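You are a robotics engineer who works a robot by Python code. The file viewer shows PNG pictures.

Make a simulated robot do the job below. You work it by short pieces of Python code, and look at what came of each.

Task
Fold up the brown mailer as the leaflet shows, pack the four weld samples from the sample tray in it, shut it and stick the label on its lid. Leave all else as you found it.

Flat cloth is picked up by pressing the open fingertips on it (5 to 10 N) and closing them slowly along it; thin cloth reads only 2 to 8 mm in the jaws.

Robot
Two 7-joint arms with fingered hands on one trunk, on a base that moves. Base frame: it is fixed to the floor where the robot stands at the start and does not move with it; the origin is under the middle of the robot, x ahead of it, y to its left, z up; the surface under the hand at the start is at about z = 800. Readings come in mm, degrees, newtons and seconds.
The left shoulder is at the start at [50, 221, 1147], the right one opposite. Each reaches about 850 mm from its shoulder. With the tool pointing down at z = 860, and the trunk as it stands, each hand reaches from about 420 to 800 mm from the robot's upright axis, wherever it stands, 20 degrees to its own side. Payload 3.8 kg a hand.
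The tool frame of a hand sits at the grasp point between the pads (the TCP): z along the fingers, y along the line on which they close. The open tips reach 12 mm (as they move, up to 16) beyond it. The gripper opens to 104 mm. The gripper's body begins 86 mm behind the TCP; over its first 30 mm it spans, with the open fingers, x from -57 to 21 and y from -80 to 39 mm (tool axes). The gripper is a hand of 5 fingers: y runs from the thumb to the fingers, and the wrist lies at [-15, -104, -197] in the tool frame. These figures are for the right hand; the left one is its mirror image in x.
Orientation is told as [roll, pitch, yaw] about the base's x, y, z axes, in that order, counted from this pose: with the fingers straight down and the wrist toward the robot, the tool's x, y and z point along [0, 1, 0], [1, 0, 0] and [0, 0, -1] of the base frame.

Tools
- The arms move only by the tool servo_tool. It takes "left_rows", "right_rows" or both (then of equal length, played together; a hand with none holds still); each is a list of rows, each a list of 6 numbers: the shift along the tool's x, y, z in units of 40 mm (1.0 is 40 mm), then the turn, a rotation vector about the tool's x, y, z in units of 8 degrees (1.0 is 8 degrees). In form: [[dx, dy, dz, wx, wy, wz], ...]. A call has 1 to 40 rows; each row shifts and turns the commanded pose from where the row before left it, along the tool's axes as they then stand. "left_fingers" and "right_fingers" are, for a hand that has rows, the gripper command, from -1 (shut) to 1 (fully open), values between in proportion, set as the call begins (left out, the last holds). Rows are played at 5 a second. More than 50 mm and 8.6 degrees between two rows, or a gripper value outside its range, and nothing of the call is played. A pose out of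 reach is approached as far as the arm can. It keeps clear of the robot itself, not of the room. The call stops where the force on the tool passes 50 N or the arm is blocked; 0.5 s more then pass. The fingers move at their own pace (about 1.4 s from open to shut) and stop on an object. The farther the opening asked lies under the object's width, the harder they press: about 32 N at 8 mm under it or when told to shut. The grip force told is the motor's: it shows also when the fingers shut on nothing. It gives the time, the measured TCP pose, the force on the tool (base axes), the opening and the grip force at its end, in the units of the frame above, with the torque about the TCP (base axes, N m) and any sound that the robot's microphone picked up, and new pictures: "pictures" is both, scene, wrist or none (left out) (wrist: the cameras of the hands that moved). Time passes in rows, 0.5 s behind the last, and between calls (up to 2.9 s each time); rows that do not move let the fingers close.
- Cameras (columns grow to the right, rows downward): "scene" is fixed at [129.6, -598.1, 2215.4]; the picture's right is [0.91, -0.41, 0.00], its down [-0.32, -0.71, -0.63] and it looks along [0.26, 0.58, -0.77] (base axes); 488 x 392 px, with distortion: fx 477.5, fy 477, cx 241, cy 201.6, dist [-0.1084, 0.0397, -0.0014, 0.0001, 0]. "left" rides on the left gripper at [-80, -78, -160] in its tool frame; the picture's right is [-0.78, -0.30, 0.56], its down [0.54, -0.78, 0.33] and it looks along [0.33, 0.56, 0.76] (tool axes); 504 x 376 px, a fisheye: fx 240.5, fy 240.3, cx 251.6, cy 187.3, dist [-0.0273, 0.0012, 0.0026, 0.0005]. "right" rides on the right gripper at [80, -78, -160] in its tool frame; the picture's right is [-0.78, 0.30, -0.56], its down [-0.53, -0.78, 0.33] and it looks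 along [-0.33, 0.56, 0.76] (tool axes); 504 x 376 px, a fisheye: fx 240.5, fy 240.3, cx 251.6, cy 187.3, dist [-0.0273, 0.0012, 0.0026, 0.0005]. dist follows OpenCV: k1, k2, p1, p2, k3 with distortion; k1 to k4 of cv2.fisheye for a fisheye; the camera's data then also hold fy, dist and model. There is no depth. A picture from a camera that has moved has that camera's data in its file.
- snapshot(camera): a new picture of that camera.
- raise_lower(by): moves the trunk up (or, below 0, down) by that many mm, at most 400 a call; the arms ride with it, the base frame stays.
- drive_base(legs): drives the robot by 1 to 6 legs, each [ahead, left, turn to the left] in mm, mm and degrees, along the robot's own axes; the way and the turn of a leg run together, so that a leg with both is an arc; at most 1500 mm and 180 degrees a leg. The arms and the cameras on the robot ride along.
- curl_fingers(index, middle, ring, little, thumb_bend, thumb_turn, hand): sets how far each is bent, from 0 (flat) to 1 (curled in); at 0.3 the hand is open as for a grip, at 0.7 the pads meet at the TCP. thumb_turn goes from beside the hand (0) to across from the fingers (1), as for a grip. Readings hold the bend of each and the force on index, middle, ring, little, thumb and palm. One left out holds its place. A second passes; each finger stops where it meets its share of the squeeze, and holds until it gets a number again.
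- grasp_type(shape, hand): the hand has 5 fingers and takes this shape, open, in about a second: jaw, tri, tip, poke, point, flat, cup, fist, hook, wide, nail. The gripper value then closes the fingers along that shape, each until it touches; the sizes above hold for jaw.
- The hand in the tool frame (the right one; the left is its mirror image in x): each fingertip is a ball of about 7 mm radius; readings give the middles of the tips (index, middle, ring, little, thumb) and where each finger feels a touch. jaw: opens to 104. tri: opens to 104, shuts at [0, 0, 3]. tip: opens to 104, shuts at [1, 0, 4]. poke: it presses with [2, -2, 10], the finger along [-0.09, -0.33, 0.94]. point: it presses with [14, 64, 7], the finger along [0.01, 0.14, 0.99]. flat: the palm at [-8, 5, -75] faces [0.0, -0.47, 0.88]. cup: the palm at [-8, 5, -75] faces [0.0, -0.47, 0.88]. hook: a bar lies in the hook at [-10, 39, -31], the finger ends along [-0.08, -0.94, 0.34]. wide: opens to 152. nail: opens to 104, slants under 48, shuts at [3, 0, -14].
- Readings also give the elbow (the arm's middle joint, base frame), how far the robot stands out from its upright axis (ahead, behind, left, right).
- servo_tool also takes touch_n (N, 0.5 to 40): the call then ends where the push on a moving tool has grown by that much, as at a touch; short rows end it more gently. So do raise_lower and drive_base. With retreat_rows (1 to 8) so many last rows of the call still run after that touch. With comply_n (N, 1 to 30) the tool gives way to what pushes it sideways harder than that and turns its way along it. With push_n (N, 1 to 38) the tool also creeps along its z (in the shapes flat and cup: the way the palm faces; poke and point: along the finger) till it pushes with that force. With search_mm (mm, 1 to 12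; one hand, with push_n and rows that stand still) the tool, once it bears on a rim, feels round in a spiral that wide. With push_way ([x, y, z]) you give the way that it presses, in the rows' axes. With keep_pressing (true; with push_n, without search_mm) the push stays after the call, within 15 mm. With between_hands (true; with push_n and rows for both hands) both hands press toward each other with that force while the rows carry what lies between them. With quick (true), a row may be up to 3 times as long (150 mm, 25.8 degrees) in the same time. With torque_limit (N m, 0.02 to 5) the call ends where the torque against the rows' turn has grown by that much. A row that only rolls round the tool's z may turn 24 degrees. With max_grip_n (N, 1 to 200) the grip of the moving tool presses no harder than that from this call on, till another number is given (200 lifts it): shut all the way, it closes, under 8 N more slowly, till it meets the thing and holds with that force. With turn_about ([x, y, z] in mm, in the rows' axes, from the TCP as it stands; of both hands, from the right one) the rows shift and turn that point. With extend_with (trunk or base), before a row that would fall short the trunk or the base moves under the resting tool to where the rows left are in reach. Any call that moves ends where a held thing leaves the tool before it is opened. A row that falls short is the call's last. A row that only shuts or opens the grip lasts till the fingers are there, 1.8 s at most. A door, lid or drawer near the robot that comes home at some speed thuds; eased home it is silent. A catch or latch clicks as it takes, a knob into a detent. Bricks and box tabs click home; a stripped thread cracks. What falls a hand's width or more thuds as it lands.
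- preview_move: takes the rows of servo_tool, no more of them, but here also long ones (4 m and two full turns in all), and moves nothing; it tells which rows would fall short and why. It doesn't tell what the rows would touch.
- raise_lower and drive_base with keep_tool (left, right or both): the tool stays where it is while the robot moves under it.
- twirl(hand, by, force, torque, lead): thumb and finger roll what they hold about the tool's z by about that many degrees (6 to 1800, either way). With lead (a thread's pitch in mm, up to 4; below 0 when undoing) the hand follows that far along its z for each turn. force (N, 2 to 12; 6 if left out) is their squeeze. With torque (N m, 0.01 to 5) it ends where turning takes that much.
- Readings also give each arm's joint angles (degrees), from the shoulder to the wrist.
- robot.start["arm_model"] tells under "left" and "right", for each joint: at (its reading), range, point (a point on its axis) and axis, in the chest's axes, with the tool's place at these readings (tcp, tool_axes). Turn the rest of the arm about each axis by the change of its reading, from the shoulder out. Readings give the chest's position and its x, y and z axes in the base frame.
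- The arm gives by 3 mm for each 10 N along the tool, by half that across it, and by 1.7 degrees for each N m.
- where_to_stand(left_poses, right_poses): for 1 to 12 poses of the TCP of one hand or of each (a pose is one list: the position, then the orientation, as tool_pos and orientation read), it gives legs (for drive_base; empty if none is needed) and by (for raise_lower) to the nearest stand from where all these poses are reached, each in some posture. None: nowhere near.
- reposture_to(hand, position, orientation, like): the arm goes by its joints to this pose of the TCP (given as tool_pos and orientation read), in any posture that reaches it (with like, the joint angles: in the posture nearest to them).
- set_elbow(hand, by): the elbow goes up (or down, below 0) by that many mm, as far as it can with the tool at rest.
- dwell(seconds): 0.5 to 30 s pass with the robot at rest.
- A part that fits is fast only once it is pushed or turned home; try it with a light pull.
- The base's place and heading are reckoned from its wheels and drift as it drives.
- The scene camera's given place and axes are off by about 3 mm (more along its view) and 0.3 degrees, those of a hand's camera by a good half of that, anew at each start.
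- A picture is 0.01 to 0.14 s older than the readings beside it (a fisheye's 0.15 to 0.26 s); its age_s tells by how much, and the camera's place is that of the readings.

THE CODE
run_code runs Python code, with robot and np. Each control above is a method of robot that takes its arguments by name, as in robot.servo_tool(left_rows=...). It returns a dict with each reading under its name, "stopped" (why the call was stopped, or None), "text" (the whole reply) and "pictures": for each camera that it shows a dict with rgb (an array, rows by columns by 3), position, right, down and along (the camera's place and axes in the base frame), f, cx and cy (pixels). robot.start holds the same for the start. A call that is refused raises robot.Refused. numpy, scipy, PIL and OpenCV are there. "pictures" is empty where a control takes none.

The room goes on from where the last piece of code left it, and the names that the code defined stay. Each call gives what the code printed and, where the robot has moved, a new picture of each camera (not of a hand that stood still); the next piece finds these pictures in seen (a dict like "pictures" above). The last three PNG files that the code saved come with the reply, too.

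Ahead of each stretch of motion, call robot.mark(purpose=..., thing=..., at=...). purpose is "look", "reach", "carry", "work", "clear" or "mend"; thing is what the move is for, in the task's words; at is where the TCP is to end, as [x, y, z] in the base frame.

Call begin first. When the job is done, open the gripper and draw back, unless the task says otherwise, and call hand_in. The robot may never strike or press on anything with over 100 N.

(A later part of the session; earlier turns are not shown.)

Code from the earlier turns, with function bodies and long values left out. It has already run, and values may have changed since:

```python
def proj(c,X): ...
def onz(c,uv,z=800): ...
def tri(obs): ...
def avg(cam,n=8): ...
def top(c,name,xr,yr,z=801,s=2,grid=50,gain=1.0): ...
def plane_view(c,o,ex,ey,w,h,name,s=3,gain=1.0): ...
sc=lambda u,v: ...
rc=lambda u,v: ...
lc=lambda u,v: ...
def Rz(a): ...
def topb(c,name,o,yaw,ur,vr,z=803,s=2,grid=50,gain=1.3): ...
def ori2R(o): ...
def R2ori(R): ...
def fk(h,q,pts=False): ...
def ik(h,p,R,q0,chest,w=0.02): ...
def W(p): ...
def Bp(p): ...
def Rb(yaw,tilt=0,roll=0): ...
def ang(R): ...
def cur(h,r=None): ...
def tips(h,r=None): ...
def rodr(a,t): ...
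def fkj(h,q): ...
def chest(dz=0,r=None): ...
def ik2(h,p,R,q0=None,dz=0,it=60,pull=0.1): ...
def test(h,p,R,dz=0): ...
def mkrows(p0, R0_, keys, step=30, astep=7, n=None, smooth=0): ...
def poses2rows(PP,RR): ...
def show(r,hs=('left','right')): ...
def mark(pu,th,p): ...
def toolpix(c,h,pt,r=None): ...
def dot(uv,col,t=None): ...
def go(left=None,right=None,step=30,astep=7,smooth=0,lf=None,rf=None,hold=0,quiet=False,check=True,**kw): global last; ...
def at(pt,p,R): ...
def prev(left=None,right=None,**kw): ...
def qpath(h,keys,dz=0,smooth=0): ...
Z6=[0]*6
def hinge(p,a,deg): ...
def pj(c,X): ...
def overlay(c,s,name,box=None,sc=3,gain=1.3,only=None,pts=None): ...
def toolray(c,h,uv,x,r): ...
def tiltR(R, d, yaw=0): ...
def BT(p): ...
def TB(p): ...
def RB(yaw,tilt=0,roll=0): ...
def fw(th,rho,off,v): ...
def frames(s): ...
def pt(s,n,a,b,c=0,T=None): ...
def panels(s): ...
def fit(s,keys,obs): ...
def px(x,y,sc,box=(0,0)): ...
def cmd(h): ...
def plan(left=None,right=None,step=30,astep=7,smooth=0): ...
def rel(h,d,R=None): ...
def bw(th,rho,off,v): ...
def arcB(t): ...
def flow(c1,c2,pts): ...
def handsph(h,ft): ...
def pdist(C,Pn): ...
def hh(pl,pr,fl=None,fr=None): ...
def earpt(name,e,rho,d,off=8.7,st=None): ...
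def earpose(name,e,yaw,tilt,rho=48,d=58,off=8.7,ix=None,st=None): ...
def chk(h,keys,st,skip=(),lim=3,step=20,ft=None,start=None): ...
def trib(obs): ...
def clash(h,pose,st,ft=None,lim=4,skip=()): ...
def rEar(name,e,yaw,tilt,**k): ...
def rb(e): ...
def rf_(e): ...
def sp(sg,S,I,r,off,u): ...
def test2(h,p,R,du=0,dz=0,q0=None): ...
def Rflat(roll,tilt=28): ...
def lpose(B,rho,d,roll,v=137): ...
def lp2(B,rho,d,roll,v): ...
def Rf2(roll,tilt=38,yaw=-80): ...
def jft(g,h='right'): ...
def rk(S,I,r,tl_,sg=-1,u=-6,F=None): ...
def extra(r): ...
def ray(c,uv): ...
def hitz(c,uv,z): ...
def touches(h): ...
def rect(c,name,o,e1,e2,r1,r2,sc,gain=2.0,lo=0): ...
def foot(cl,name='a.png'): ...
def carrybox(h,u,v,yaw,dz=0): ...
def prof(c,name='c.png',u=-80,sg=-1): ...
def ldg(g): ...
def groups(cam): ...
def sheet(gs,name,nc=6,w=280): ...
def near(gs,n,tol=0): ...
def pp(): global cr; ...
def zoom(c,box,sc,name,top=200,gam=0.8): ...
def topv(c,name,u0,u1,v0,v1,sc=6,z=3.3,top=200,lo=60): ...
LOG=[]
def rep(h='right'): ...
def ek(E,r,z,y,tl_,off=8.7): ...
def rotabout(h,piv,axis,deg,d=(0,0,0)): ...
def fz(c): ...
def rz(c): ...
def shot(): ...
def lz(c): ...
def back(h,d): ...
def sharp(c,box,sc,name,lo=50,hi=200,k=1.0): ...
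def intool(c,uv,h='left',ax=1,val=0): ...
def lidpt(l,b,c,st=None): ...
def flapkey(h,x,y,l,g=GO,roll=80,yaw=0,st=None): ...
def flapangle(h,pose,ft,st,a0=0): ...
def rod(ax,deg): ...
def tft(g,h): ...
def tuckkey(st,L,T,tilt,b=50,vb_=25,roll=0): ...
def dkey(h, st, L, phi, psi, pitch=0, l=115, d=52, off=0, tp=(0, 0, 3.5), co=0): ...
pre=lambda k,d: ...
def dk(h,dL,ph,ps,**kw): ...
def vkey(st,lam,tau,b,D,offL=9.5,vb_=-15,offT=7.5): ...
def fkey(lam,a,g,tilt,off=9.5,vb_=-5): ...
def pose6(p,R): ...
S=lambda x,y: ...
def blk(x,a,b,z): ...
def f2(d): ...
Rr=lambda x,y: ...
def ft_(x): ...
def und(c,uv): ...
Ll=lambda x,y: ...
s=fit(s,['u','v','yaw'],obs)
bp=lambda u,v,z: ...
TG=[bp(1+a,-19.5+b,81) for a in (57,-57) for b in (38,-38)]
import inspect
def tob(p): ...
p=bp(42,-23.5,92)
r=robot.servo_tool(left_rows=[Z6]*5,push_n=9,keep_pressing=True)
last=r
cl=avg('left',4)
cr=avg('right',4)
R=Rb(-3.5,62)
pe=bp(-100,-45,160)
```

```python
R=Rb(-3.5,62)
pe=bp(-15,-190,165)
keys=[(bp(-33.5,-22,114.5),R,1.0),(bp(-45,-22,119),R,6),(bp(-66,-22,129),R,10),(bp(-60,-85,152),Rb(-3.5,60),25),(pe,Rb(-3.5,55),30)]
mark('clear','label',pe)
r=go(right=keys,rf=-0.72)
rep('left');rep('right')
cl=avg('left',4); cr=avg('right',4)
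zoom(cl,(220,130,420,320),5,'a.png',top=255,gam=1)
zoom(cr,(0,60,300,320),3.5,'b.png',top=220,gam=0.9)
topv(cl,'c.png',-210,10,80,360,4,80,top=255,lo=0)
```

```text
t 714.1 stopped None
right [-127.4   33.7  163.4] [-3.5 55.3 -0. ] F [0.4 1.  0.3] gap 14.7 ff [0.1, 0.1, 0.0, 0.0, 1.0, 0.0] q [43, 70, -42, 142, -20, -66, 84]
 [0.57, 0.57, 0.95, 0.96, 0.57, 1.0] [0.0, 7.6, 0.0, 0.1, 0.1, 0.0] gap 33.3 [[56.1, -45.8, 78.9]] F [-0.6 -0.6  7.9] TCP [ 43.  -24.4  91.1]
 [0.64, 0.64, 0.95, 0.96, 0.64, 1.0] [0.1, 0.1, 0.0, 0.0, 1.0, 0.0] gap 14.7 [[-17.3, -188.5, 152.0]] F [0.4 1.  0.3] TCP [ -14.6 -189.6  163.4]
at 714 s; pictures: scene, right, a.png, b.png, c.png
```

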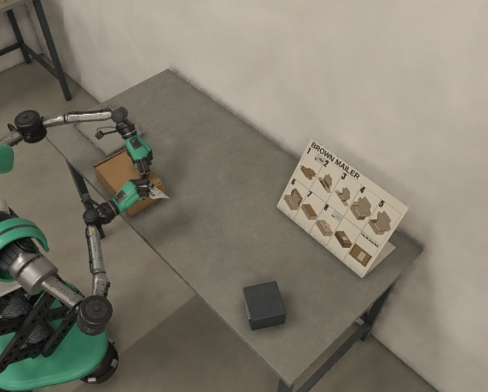

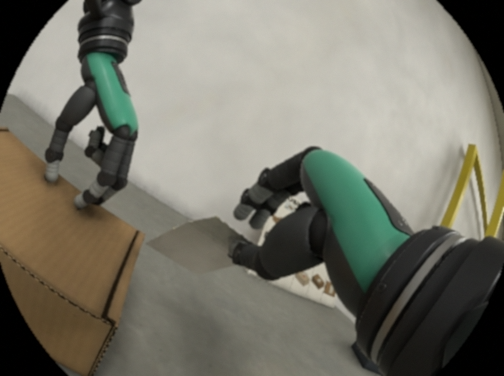

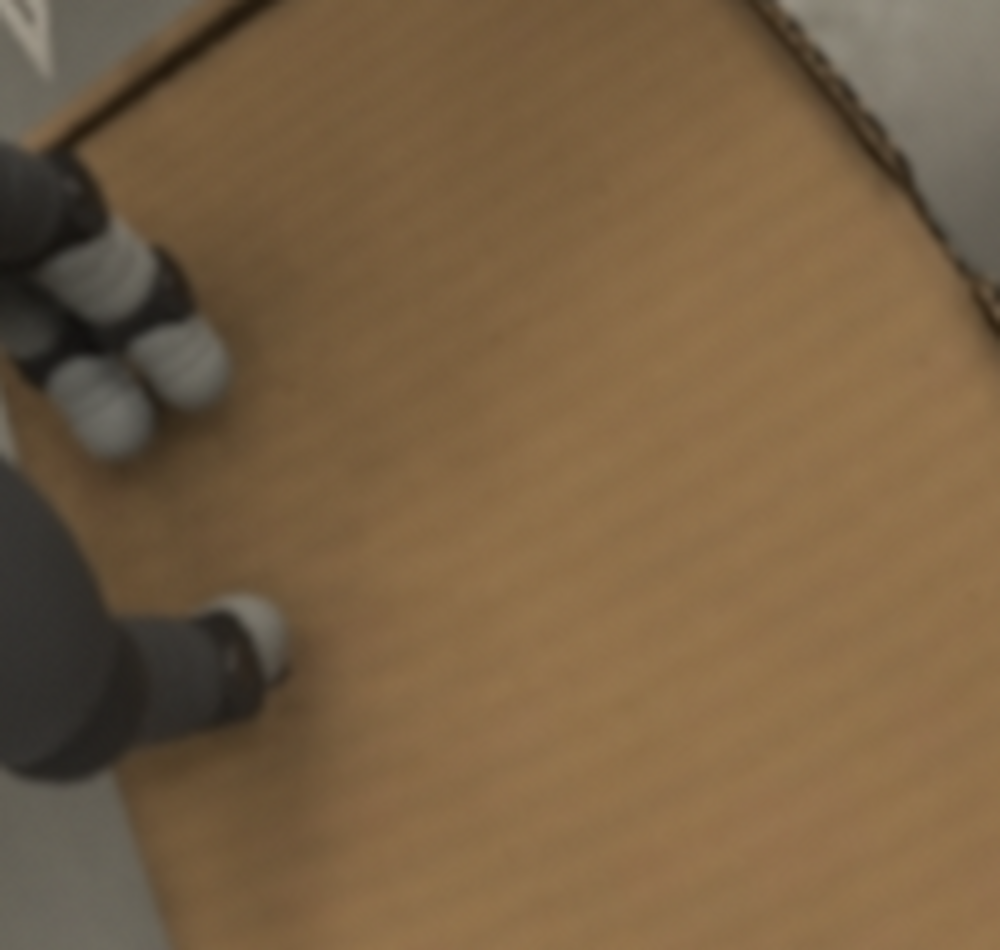

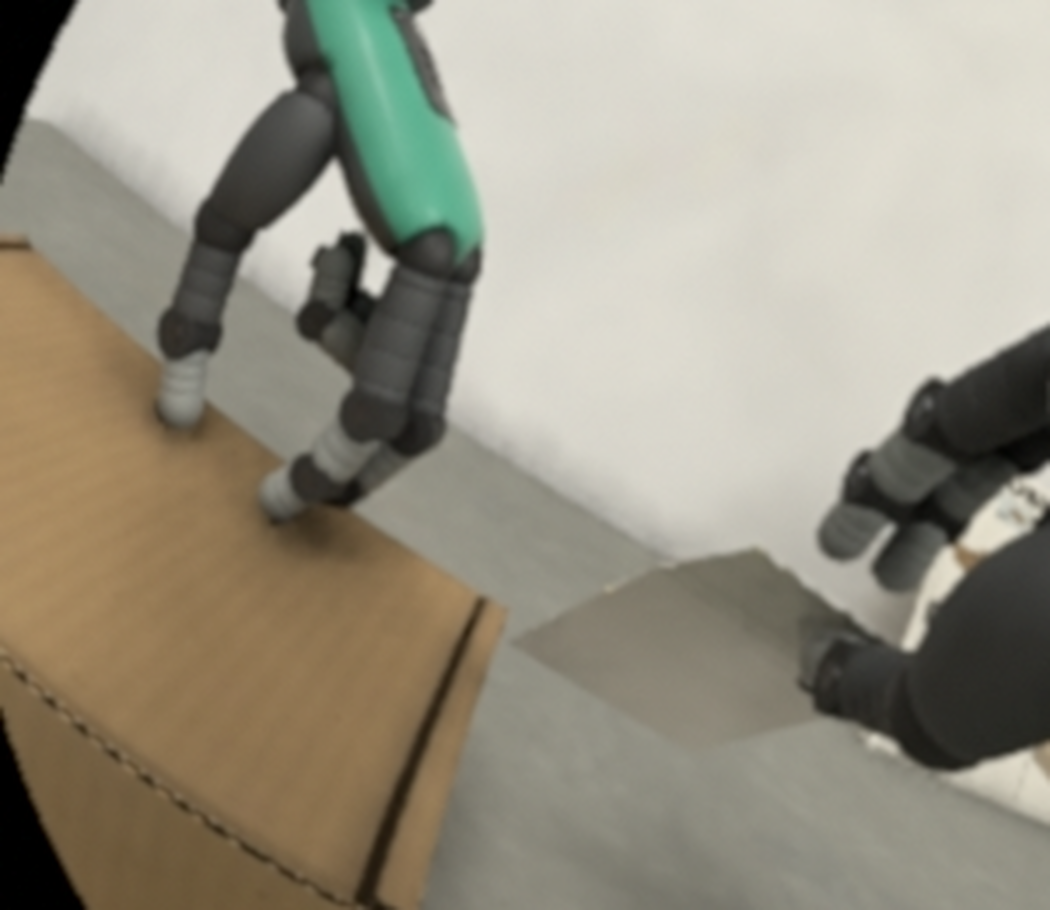

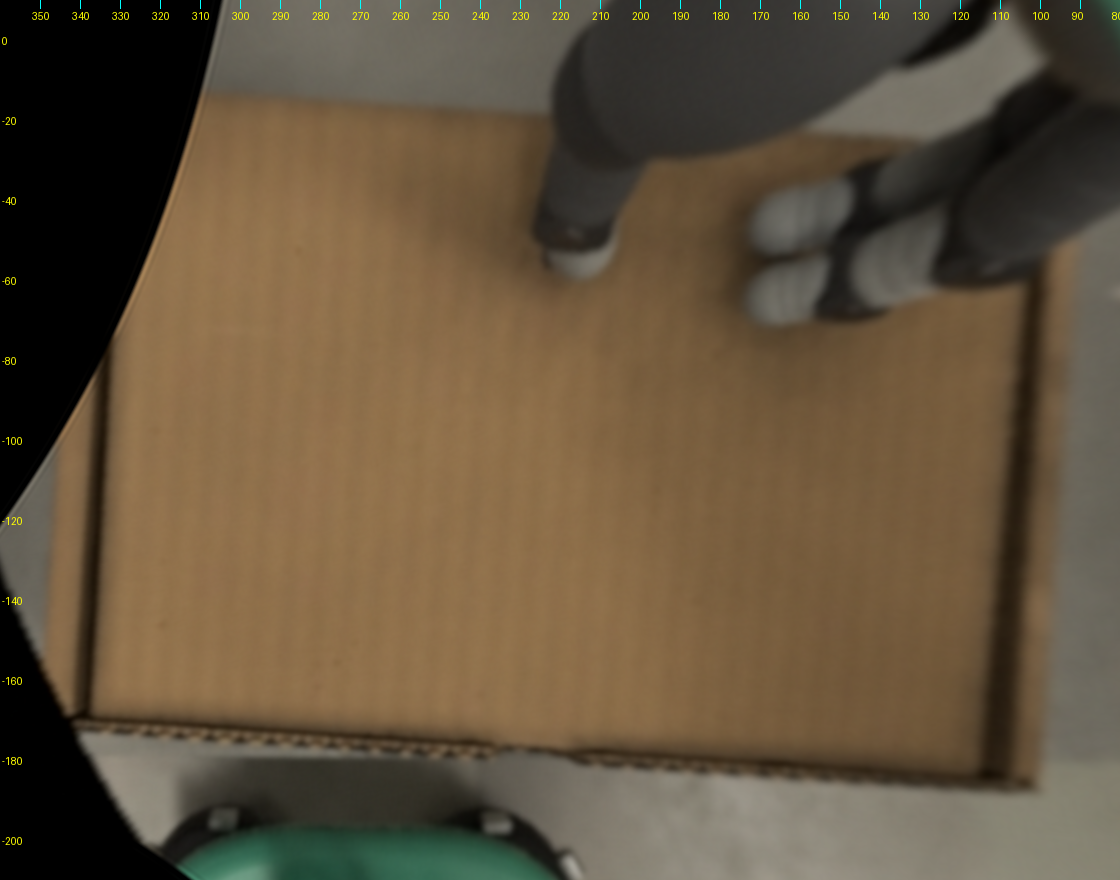

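```python
cs=avg('scene',6); cl=avg('left',6); cr=avg('right',6)
zoom(cs,(90,130,200,240),8,'a.png',top=255,gam=1)
zoom(cl,(150,20,350,190),5,'b.png',top=255,gam=1)
zoom(cr,(130,150,310,300),6,'c.png',top=220,gam=0.9)
print(last['text'])
```

```text
t: 714.1
left_tool_pos: [295.4, 687.4, 891.1]
left_orientation: [0.4, 0.1, -75.3]
left_ft_force: [-0.4, -0.8, 7.9]
left_still pressing with: 9
left_wrist_torque: [-0.11, -0.11, 0.02]
left_finger_gap: 33.3
left_gripper_force: 0.1
left_shape: tri
left_bend: [0.57, 0.57, 0.95, 0.96, 0.57, 1.0]
left_finger forces: [0.0, 7.6, 0.0, 0.1, 0.1, 0.0]
left_fingertips: [[-9.3, 24.0, 3.8], [10.0, 24.3, 3.6], [25.9, -6.3, -55.1], [35.9, -7.4, -61.7], [0.0, -24.8, 2.7]]
left_touch: [-, [13.1, 21.4, 12.3], -, -, -]
left_joint angles: [106.9, 11.7, -88.9, 52.6, 121.1, -70.8, -57.1]
left_elbow: [-29.2, 893.1, 1072.9]
right_tool_pos: [282.2, 513.0, 963.4]
right_orientation: [0.0, -55.3, 15.2]
right_ft_force: [0.0, 1.1, 0.3]
right_wrist_torque: [0.01, 0.04, -0.04]
right_finger_gap: 14.7
right_gripper_force: 0.1
right_shape: tri
right_bend: [0.64, 0.64, 0.95, 0.96, 0.64, 1.0]
right_finger forces: [0.1, 0.1, 0.0, 0.0, 1.0, 0.0]
right_fingertips: [[8.2, 13.8, 4.5], [-8.9, 15.5, 3.6], [-24.3, -7.3, -55.5], [-35.9, -8.5, -62.8], [0.6, -16.4, 3.5]]
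right_touch: [-, -, -, -, [1.1, -10.9, 4.2]]
right_joint angles: [42.8, 69.8, -42.4, 142.0, -19.8, -65.6, 83.8]
right_elbow: [-5.0, 123.0, 965.4]
right joints allow a turn about the tool's z of: [120.0, -50.0]
trunk travel left (down, up): [-147.0, 309.0]
robot x, y, heading: [-307.5, 537.8, 18.2]
stands out: [690.0, 385.0, 323.0, 560.0]
chest position: [-267.7, 548.7, 1068.5]
chest axes: [[0.9209, 0.302, -0.2466], [-0.3116, 0.9502, 0.0001], [0.2343, 0.0768, 0.9691]]
at 714 s; pictures: a.png, b.png, c.png
```

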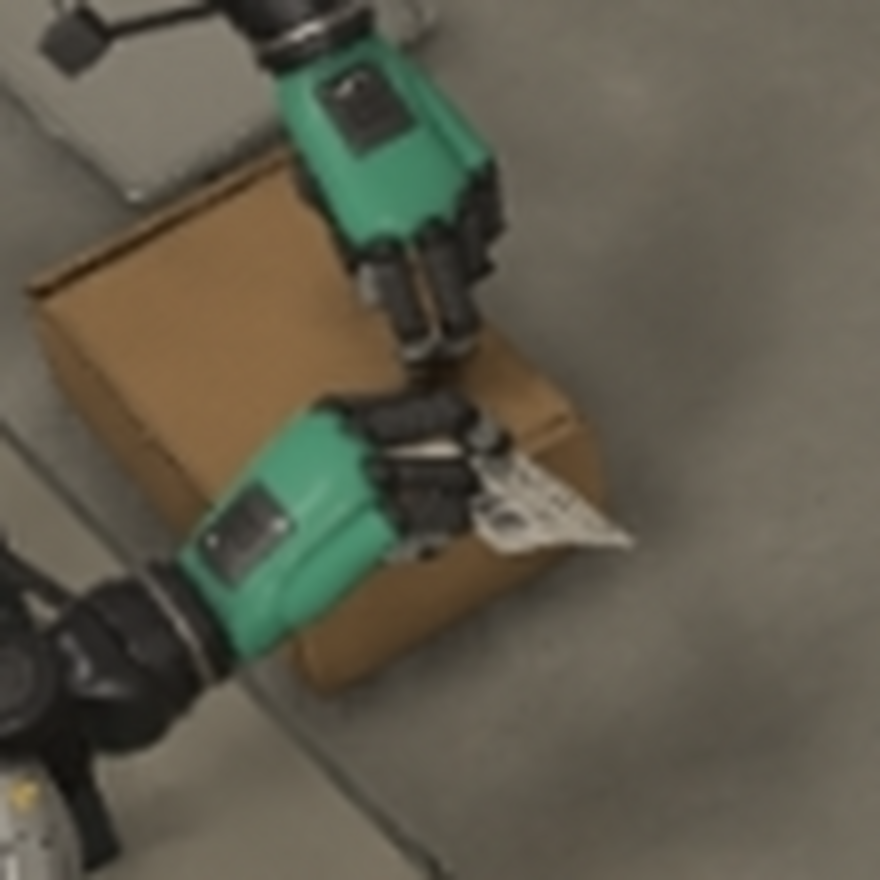

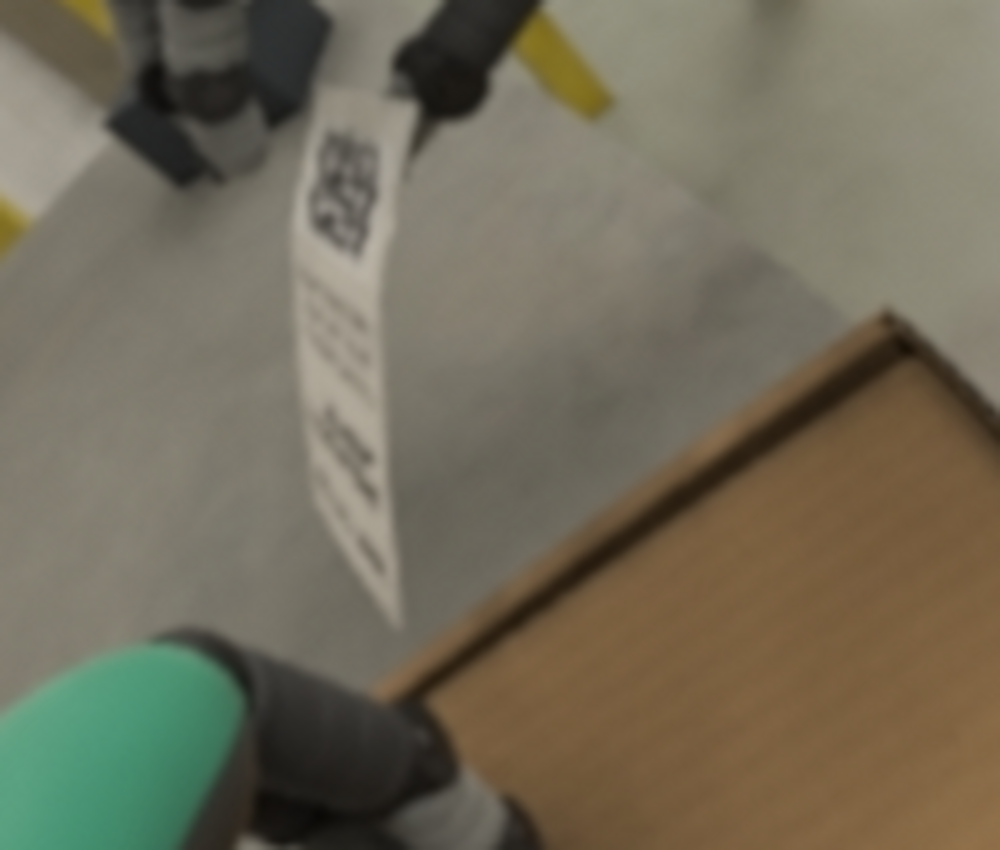

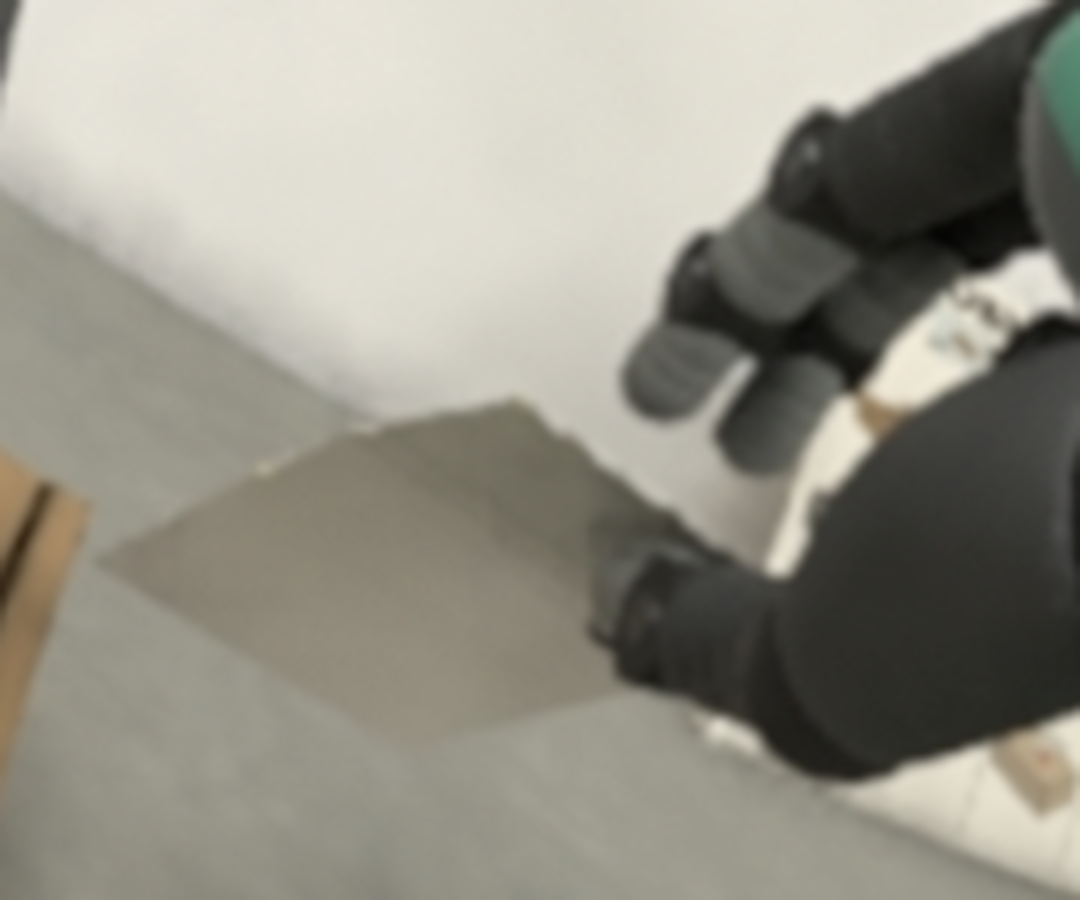

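```python
L=lambda x,y:(cl,px(x,y,5,(150,20))); Rr=lambda x,y:(cr,px(x,y,6,(130,150))); S=lambda x,y:(cs,px(x,y,8,(90,130)))
p,R=cur('right')
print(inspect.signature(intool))
for n,o in dict(NL=[L(418,100),Rr(513,400)],NL2=[L(320,88),Rr(513,400)],FL=[L(400,630),Rr(98,563)],FR=[L(315,505),Rr(420,745)],H1=[L(383,250),Rr(360,437)],H1b=[L(295,205),Rr(360,437)]).items():
    X,e=trib(o); print(n,tob(X).round(1),e,(R.T@(X-p)).round(1))
print(R)
sharp(cl,(190,25,260,155),7,'a.png',60,220,1.5)
sharp(cr,(140,200,260,290),9,'b.png',40,170,1.5)
```

```text
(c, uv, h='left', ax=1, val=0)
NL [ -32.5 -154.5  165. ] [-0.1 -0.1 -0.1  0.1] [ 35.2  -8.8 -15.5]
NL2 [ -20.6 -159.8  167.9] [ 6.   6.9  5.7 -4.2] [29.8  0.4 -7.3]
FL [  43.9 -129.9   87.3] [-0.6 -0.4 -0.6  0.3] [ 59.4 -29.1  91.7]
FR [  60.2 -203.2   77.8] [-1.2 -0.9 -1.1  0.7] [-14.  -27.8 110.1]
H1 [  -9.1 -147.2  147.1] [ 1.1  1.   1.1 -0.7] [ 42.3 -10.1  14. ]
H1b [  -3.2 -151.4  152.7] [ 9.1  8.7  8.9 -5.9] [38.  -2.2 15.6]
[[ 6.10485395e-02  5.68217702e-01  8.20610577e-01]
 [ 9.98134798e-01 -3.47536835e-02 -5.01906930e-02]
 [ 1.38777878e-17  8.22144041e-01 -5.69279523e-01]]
at 714 s; pictures: a.png, b.png
```

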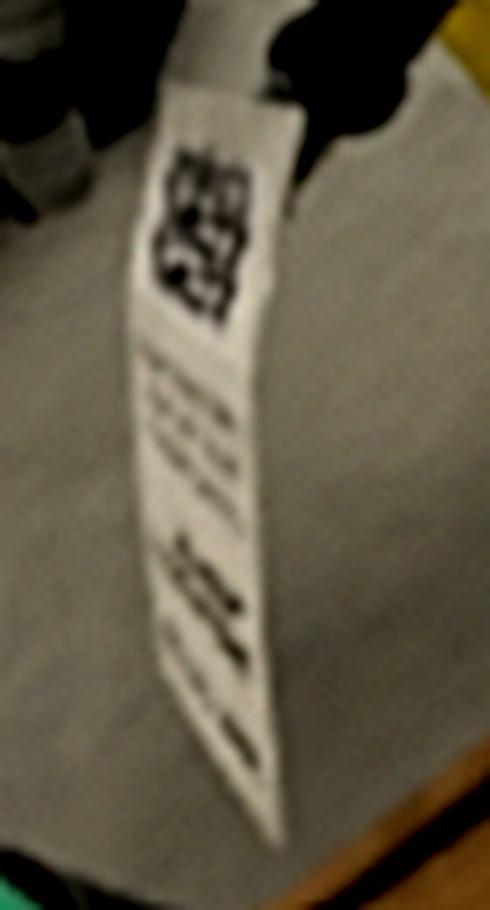

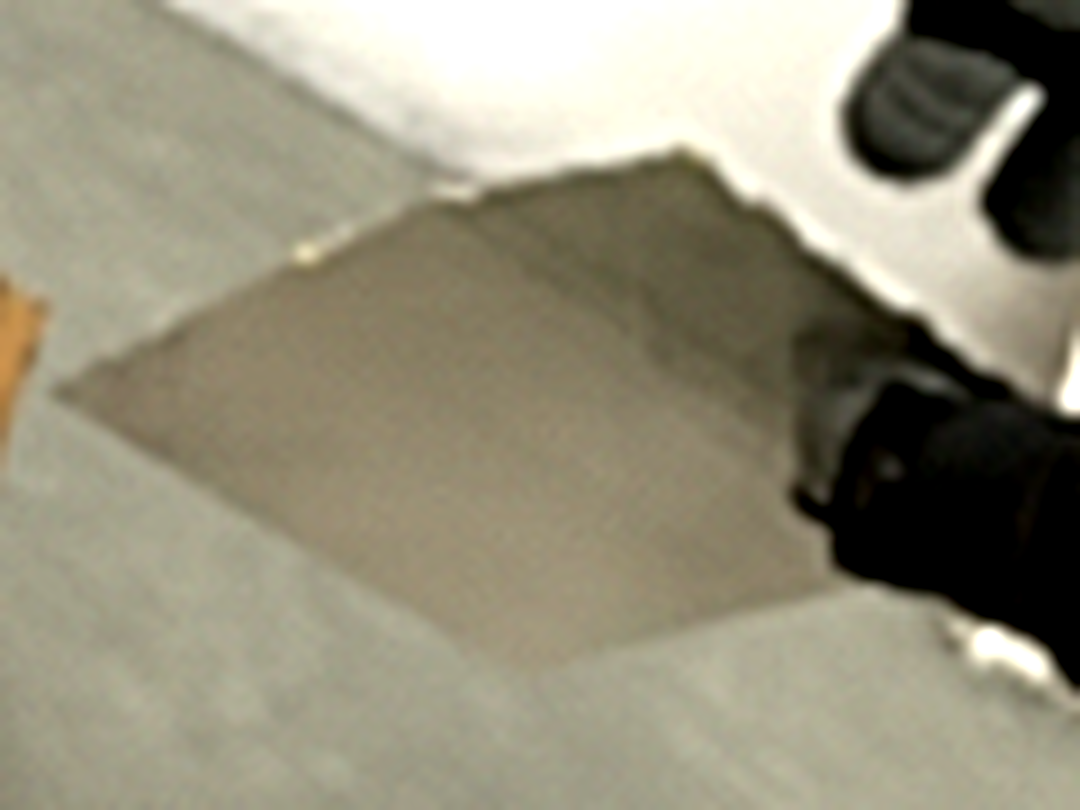

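```python
print(type(LOG),len(LOG),type(LOG[-1]))
e=LOG[-1]
print(list(e.keys())[:50] if isinstance(e,dict) else e)
```

```text
<class 'list'> 16 <class 'tuple'>
(579.0, ["stopped in row 7 (left hand): the force on the tool changed by as much as was asked; the commanded pose now lies on the row's line, as far along as the tool got"])
at 714 s; pictures: none, as the robot has not moved
```

```python
for e in LOG: print(e)
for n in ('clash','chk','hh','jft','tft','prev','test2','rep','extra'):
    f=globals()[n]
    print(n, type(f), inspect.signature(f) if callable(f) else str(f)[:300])
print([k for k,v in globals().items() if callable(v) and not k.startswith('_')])
print({k:last[k] for k in last if k not in('text','pictures')}.keys())
```

```text
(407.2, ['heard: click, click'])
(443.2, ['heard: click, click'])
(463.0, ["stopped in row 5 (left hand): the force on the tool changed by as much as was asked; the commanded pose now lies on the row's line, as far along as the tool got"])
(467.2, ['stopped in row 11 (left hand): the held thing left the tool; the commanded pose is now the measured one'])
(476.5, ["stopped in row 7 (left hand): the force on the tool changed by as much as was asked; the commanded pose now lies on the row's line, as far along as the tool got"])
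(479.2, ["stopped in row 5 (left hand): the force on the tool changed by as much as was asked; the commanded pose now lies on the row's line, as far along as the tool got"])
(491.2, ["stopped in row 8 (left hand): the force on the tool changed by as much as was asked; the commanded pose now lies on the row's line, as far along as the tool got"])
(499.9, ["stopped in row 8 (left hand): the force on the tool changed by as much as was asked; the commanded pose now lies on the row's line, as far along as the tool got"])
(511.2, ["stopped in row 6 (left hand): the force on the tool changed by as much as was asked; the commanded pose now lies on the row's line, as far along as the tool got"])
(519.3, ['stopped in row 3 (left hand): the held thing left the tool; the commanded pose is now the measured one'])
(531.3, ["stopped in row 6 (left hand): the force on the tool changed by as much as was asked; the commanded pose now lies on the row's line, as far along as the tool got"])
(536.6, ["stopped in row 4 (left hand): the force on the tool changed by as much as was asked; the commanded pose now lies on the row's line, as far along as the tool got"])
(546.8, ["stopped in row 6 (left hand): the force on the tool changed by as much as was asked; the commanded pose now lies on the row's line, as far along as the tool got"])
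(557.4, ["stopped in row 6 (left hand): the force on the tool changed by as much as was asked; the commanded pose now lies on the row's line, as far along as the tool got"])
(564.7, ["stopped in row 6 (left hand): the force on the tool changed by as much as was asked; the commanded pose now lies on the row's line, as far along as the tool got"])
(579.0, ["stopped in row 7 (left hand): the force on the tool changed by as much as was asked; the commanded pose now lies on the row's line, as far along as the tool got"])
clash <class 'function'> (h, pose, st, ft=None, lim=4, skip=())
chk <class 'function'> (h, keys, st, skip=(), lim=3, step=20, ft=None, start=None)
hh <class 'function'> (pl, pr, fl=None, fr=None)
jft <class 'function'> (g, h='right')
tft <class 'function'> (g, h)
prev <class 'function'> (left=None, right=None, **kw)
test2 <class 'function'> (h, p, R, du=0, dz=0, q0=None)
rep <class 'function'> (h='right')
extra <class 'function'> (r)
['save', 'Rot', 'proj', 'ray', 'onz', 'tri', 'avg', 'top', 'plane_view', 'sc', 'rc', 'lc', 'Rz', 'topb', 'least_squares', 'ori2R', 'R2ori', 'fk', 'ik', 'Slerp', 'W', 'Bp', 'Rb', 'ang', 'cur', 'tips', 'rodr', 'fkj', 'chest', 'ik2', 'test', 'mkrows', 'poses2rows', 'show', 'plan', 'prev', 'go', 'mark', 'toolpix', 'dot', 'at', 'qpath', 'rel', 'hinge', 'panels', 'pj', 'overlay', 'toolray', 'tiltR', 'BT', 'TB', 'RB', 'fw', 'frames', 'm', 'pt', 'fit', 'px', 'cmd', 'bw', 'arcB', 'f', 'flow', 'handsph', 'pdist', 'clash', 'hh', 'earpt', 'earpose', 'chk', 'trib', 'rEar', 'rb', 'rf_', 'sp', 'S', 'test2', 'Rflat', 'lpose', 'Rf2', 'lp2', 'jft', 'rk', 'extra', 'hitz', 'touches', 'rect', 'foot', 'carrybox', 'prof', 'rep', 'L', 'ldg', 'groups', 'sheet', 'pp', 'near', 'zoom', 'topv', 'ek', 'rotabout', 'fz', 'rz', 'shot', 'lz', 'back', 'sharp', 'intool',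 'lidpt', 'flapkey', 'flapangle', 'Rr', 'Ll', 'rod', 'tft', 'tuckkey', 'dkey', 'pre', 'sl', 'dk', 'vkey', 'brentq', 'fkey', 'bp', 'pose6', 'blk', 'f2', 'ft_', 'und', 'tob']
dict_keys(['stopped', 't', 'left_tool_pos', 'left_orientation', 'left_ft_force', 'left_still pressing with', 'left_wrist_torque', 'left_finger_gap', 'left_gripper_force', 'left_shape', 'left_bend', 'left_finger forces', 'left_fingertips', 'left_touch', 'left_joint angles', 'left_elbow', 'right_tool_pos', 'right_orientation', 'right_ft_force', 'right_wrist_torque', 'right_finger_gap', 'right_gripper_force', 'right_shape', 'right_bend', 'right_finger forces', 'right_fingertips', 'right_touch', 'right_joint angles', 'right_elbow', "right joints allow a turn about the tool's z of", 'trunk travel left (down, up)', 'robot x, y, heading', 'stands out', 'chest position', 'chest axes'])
at 714 s; pictures: none, as the robot has not moved
```

```python
hx=np.array([0.97,0,-0.243]);hx/=np.linalg.norm(hx);hy=np.array([0,1.,0]);hz=np.cross(hx,hy)
Mlab=np.column_stack([hx,hy,hz]); ct=np.array([1.1,-10.9,4.2])
def rkey(u,v,z,tilt,step=None):
    R_=Rb(-3.8,tilt)@Mlab.T; p_=bp(u,v,z)-R_@ct
    return (p_,R_) if step is None else (p_,R_,step)
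ftl=np.array(last['left_fingertips']); ftr=np.array(last['right_fingertips'])
RL=Rb(-93.8)
for rk_,lk_ in [((-16,-20,170,58),(45,70,125)),((-13,-20,149,58),(45,60,125)),((-31,-20,122,52),(36,20,120)),((-37.5,-20,101,46),(16,-22,110)),((-37.5,-20,101,46),(16,-22,92)),((-37.5,-20,101,50),(14,-22,92)),((-46,-20,113,46),(14,-22,92))]:
    k=rkey(*rk_)
    print(rk_,lk_,tob(k[0]).round(1),np.round(ang(k[1]),1),hh((bp(*lk_),RL),k,ftl,ftr),clash('right',k,s,ftr,lim=15))
    print('   ',test2('right',*k))
print(cmd('left')[0],cur('left')[0],cmd('right')[0],cur('right')[0])
```

```text
(-16, -20, 170, 58) (45, 70, 125) [-13.9 -20.  181.5] [ -3.8  58.  -14.1] ('ip', 'it', 44) []
right [-116.  203.  182.] [ -3.8  58.  -14.1] du 0 dz 0 err 0 [ 36.   2. -47. 121. -61. -75.  40.] elbow [-475.   33.   -6.] wrist [-334.  251.  196.] d357
    None
(-13, -20, 149, 58) (45, 60, 125) [-10.9 -20.  160.5] [ -3.8  58.  -14.1] ('i1', 'it', 27) []
right [-113.  203.  161.] [ -3.8  58.  -14.1] du 0 dz 0 err 0 [ 34.   3. -47. 120. -63. -73.  43.] elbow [-484.   27.  -11.] wrist [-331.  250.  175.] d363
    None
(-31, -20, 122, 52) (36, 20, 120) [-27.7 -20.  133.3] [ -3.8  52.  -14.1] ('ip', 'm2', 18) []
right [-129.  204.  133.] [ -3.8  52.  -14.1] du 0 dz 0 err 0 [ 30.   2. -47. 122. -61. -76.  40.] elbow [-501.   31.  -17.] wrist [-345.  251.  171.] d354
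    None
(-37.5, -20, 101, 46) (16, -22, 110) [-33.1 -20.  111.9] [ -3.8  46.  -14.1] ('ta', 'i1', 12) ['F/t2 12', 'L/t2 4', 'T/t2 7']
right [-135.  204.  112.] [ -3.8  46.  -14.1] du 0 dz 0 err 0 [ 29.   1. -46. 122. -57. -79.  37.] elbow [-507.   38.  -19.] wrist [-345.  251.  172.] d354
    None
(-37.5, -20, 101, 46) (16, -22, 92) [-33.1 -20.  111.9] [ -3.8  46.  -14.1] ('palm', 'm1', 6) ['F/t2 12', 'L/t2 4', 'T/t2 7']
right [-135.  204.  112.] [ -3.8  46.  -14.1] du 0 dz 0 err 0 [ 29.   1. -46. 122. -57. -79.  37.] elbow [-507.   38.  -19.] wrist [-345.  251.  172.] d354
    None
(-37.5, -20, 101, 50) (14, -22, 92) [-33.8 -20.  112.1] [ -3.8  50.  -14.1] ('ta', 'i1', 7) ['F/tp 10', 'L/t2 2', 'T/t2 6']
right [-135.  204.  112.] [ -3.8  50.  -14.1] du 0 dz 0 err 0 [ 28.   3. -48. 122. -61. -76.  41.] elbow [-513.   29.  -21.] wrist [-349.  252.  158.] d355
    None
(-46, -20, 113, 46) (14, -22, 92) [-41.6 -20.  123.9] [ -3.8  46.  -14.1] ('i0', 'm2', 9) []
right [-143.  205.  124.] [ -3.8  46.  -14.1] du 0 dz 0 err 0 [ 29.   0. -47. 124. -57. -80.  35.] elbow [-506.   42.  -18.] wrist [-353.  252.  184.] d346
    None
[-59.66835286 196.60721155  87.37670777] [-58.99352592 194.69181775  91.1       ] [-127.54533051   33.06272308  164.92841851] [-127.41160714   33.73043679  163.4       ]
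at 714 s; pictures: scene
```

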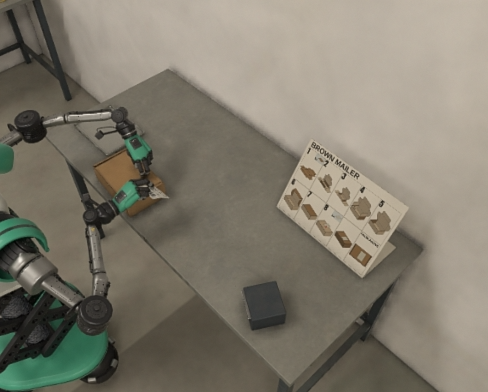

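```python
kr=[rkey(-16,-185,176,56,12),rkey(-18,-140,186,57,20),rkey(-17,-60,178,58,22),rkey(-16,-18,168,58,16)]
kl=[(bp(43,-20,110),RL,12),(bp(44,20,124),RL,20),(bp(45,62,126),RL,22),(bp(45,66,125),RL,16)]
mark('mend','label back over the lid',kr[-1][0])
r=go(right=kr,left=kl,astep=4)
rep('left');rep('right');print(last['right_touch'])
cl=avg('left',6); cr=avg('right',6); cs=avg('scene',4)
overlay(cl,s,'a.png',box=(200,60,420,280),sc=5,pts=TG,only=[])
overlay(cr,s,'b.png',box=(100,150,320,340),sc=5,pts=TG,only=[])
zoom(cs,(80,115,190,225),8,'c.png')
```

```text
t 718.0 stopped None
left [-51.7 284.5 124.5] [-93.5  -0.3   0.1] F [-0.3  0.3  0.1] gap 34.3 ff [0.0, 0.1, 0.0, 0.0, 0.0, 0.0] q [108, 23, -86, 57, 122, -78, -60]
right [-114.9  205.2  177.1] [ -4.4  57.7 -13.8] F [-0.4  0.6 -0.2] gap 16.9 ff [0.0, 0.0, 0.0, 0.1, 1.0, 0.0] q [61, 19, -66, 121, -43, -97, 58]
 [0.57, 0.57, 0.95, 0.96, 0.56, 1.0] [0.0, 0.1, 0.0, 0.0, 0.0, 0.0] gap 34.3 [] F [-0.3  0.3  0.1] TCP [ 44.3  65.7 124.5]
 [0.64, 0.64, 0.95, 0.96, 0.63, 1.0] [0.0, 0.0, 0.0, 0.1, 1.0, 0.0] gap 16.9 [[-16.9, -18.9, 166.1]] F [-0.4  0.6 -0.2] TCP [-13.4 -17.7 177.1]
[None, None, None, None, [-0.5, -11.1, 3.2]]
at 718 s; pictures: scene, right, left, a.png, b.png, c.png
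```

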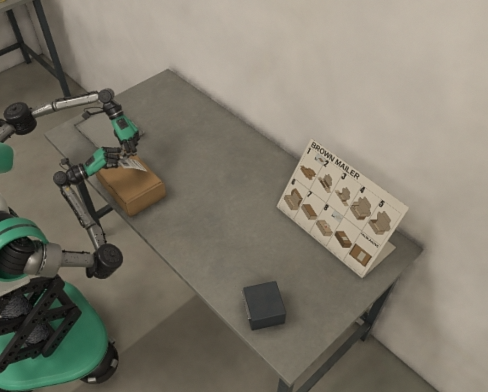

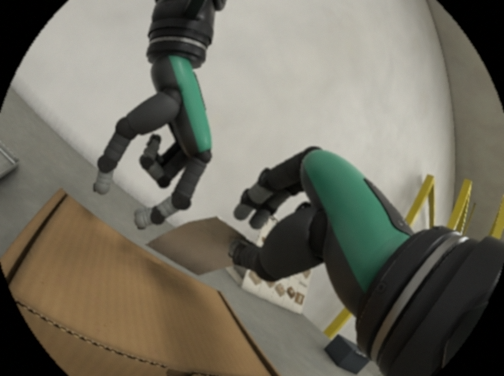

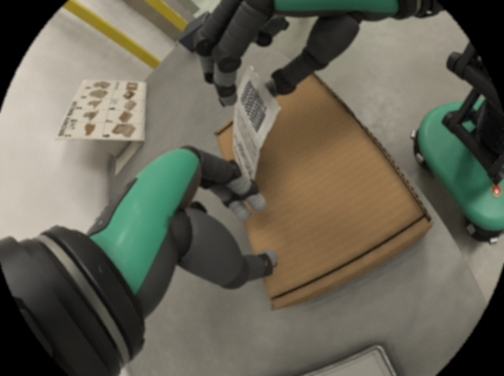

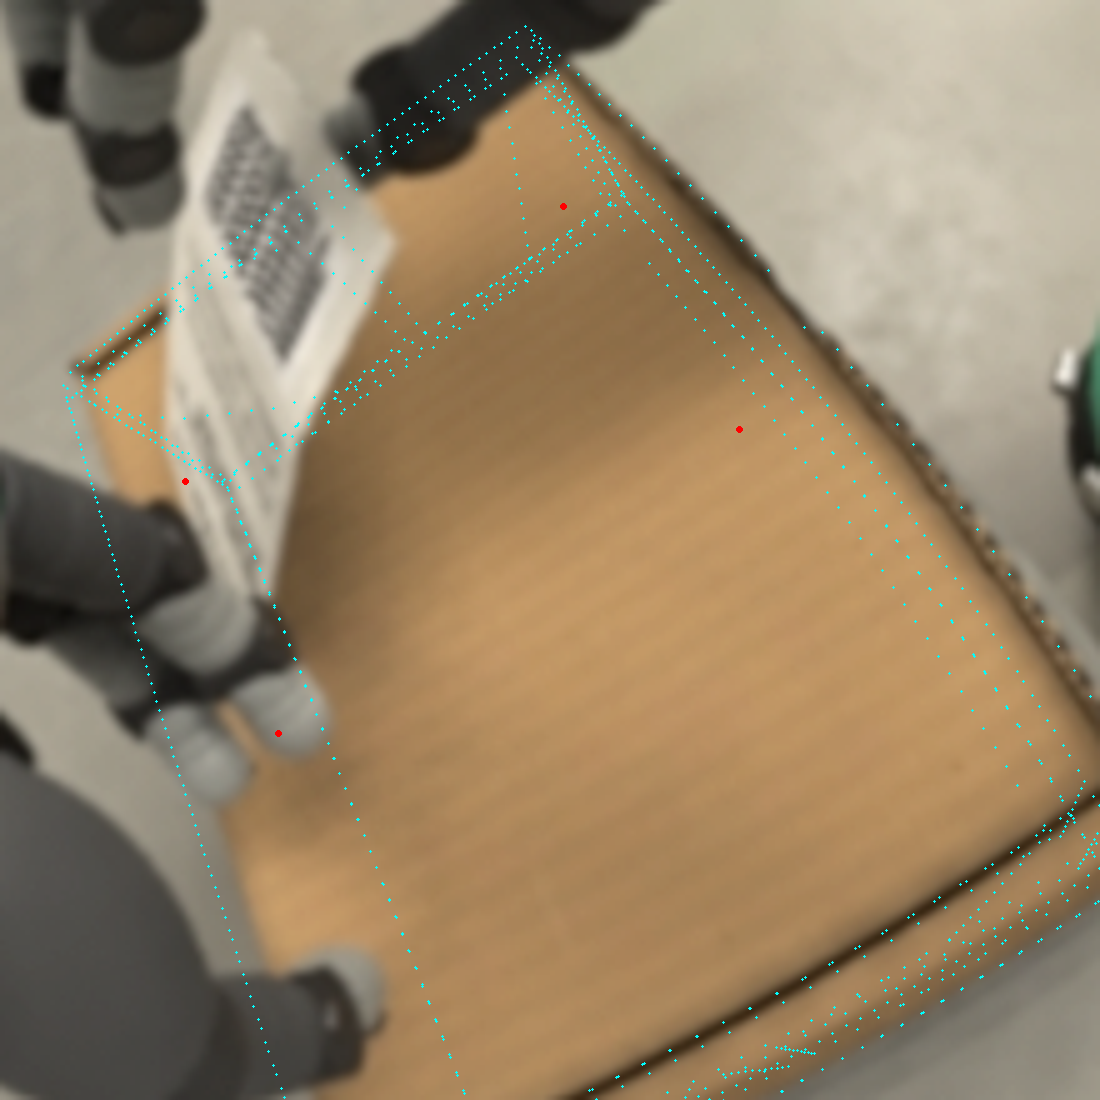

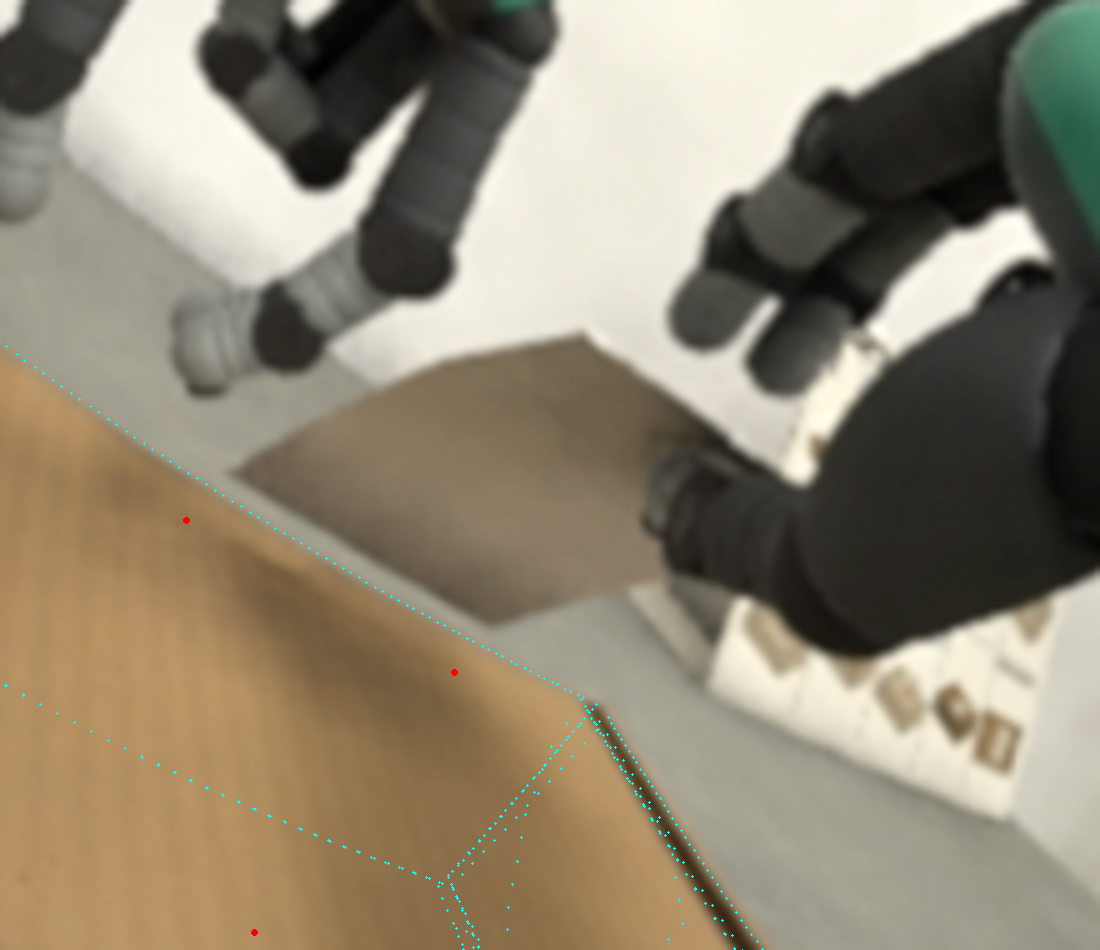

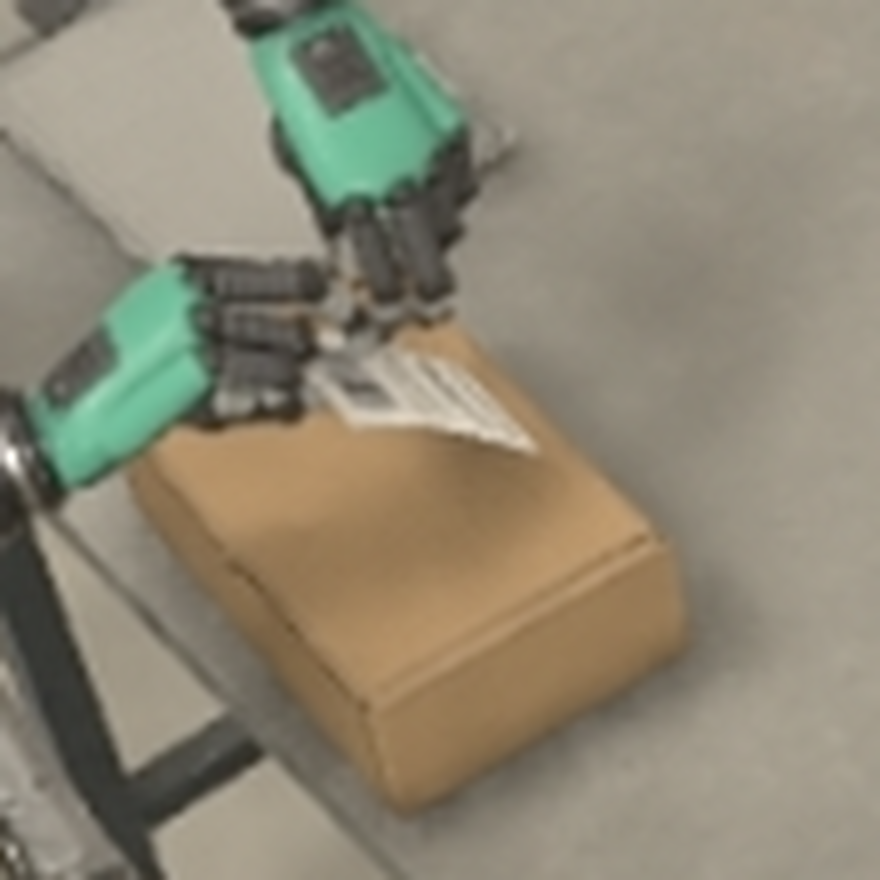

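```python
for k in [(bp(-33,-22,112.6),Rb(-3.5,62)),(bp(-33.5,-22,114.5),Rb(-3.5,62)),(bp(-45,-22,119),Rb(-3.5,62))]:
    print(clash('right',k,s,ftr,lim=15))
La=lambda x,y:(cl,px(x,y,5,(200,60))); Ra=lambda x,y:(cr,px(x,y,5,(100,150)))
p,R=cur('right')
for n,o in dict(NL=[La(400,240),Ra(582,331)],FL=[La(266,620),Ra(229,472)],FR=[La(166,455),Ra(497,625)]).items():
    X,e=trib(o); print(n,tob(X).round(1),e,(R.T@(X-p)).round(1))
topv(cl,'a.png',-210,10,80,360,4,80,top=255,lo=0)
topv(cr,'b.png',-210,10,80,360,4,80,top=255,lo=0)
```

```text
['F/tp 4', 'L/t2 -2', 'T/tp 3']
['F/tp 5', 'L/t2 -0', 'T/tp 5']
['F/t2 6', 'L/t2 4', 'T/t2 5']
NL [-26.5  21.2 173.1] [ 0.3  1.1  1.1 -0.1] [ 35.4 -10.6 -18.2]
FL [ 39.7  18.6 106.6] [2.9 6.  6.8 0.5] [ 55.3 -31.4  71.1]
FR [ 52.2 -52.7  98.9] [-0.4 -1.1 -1.2  0.1] [-10.  -30.8 102.9]
at 718 s; pictures: a.png, b.png
```

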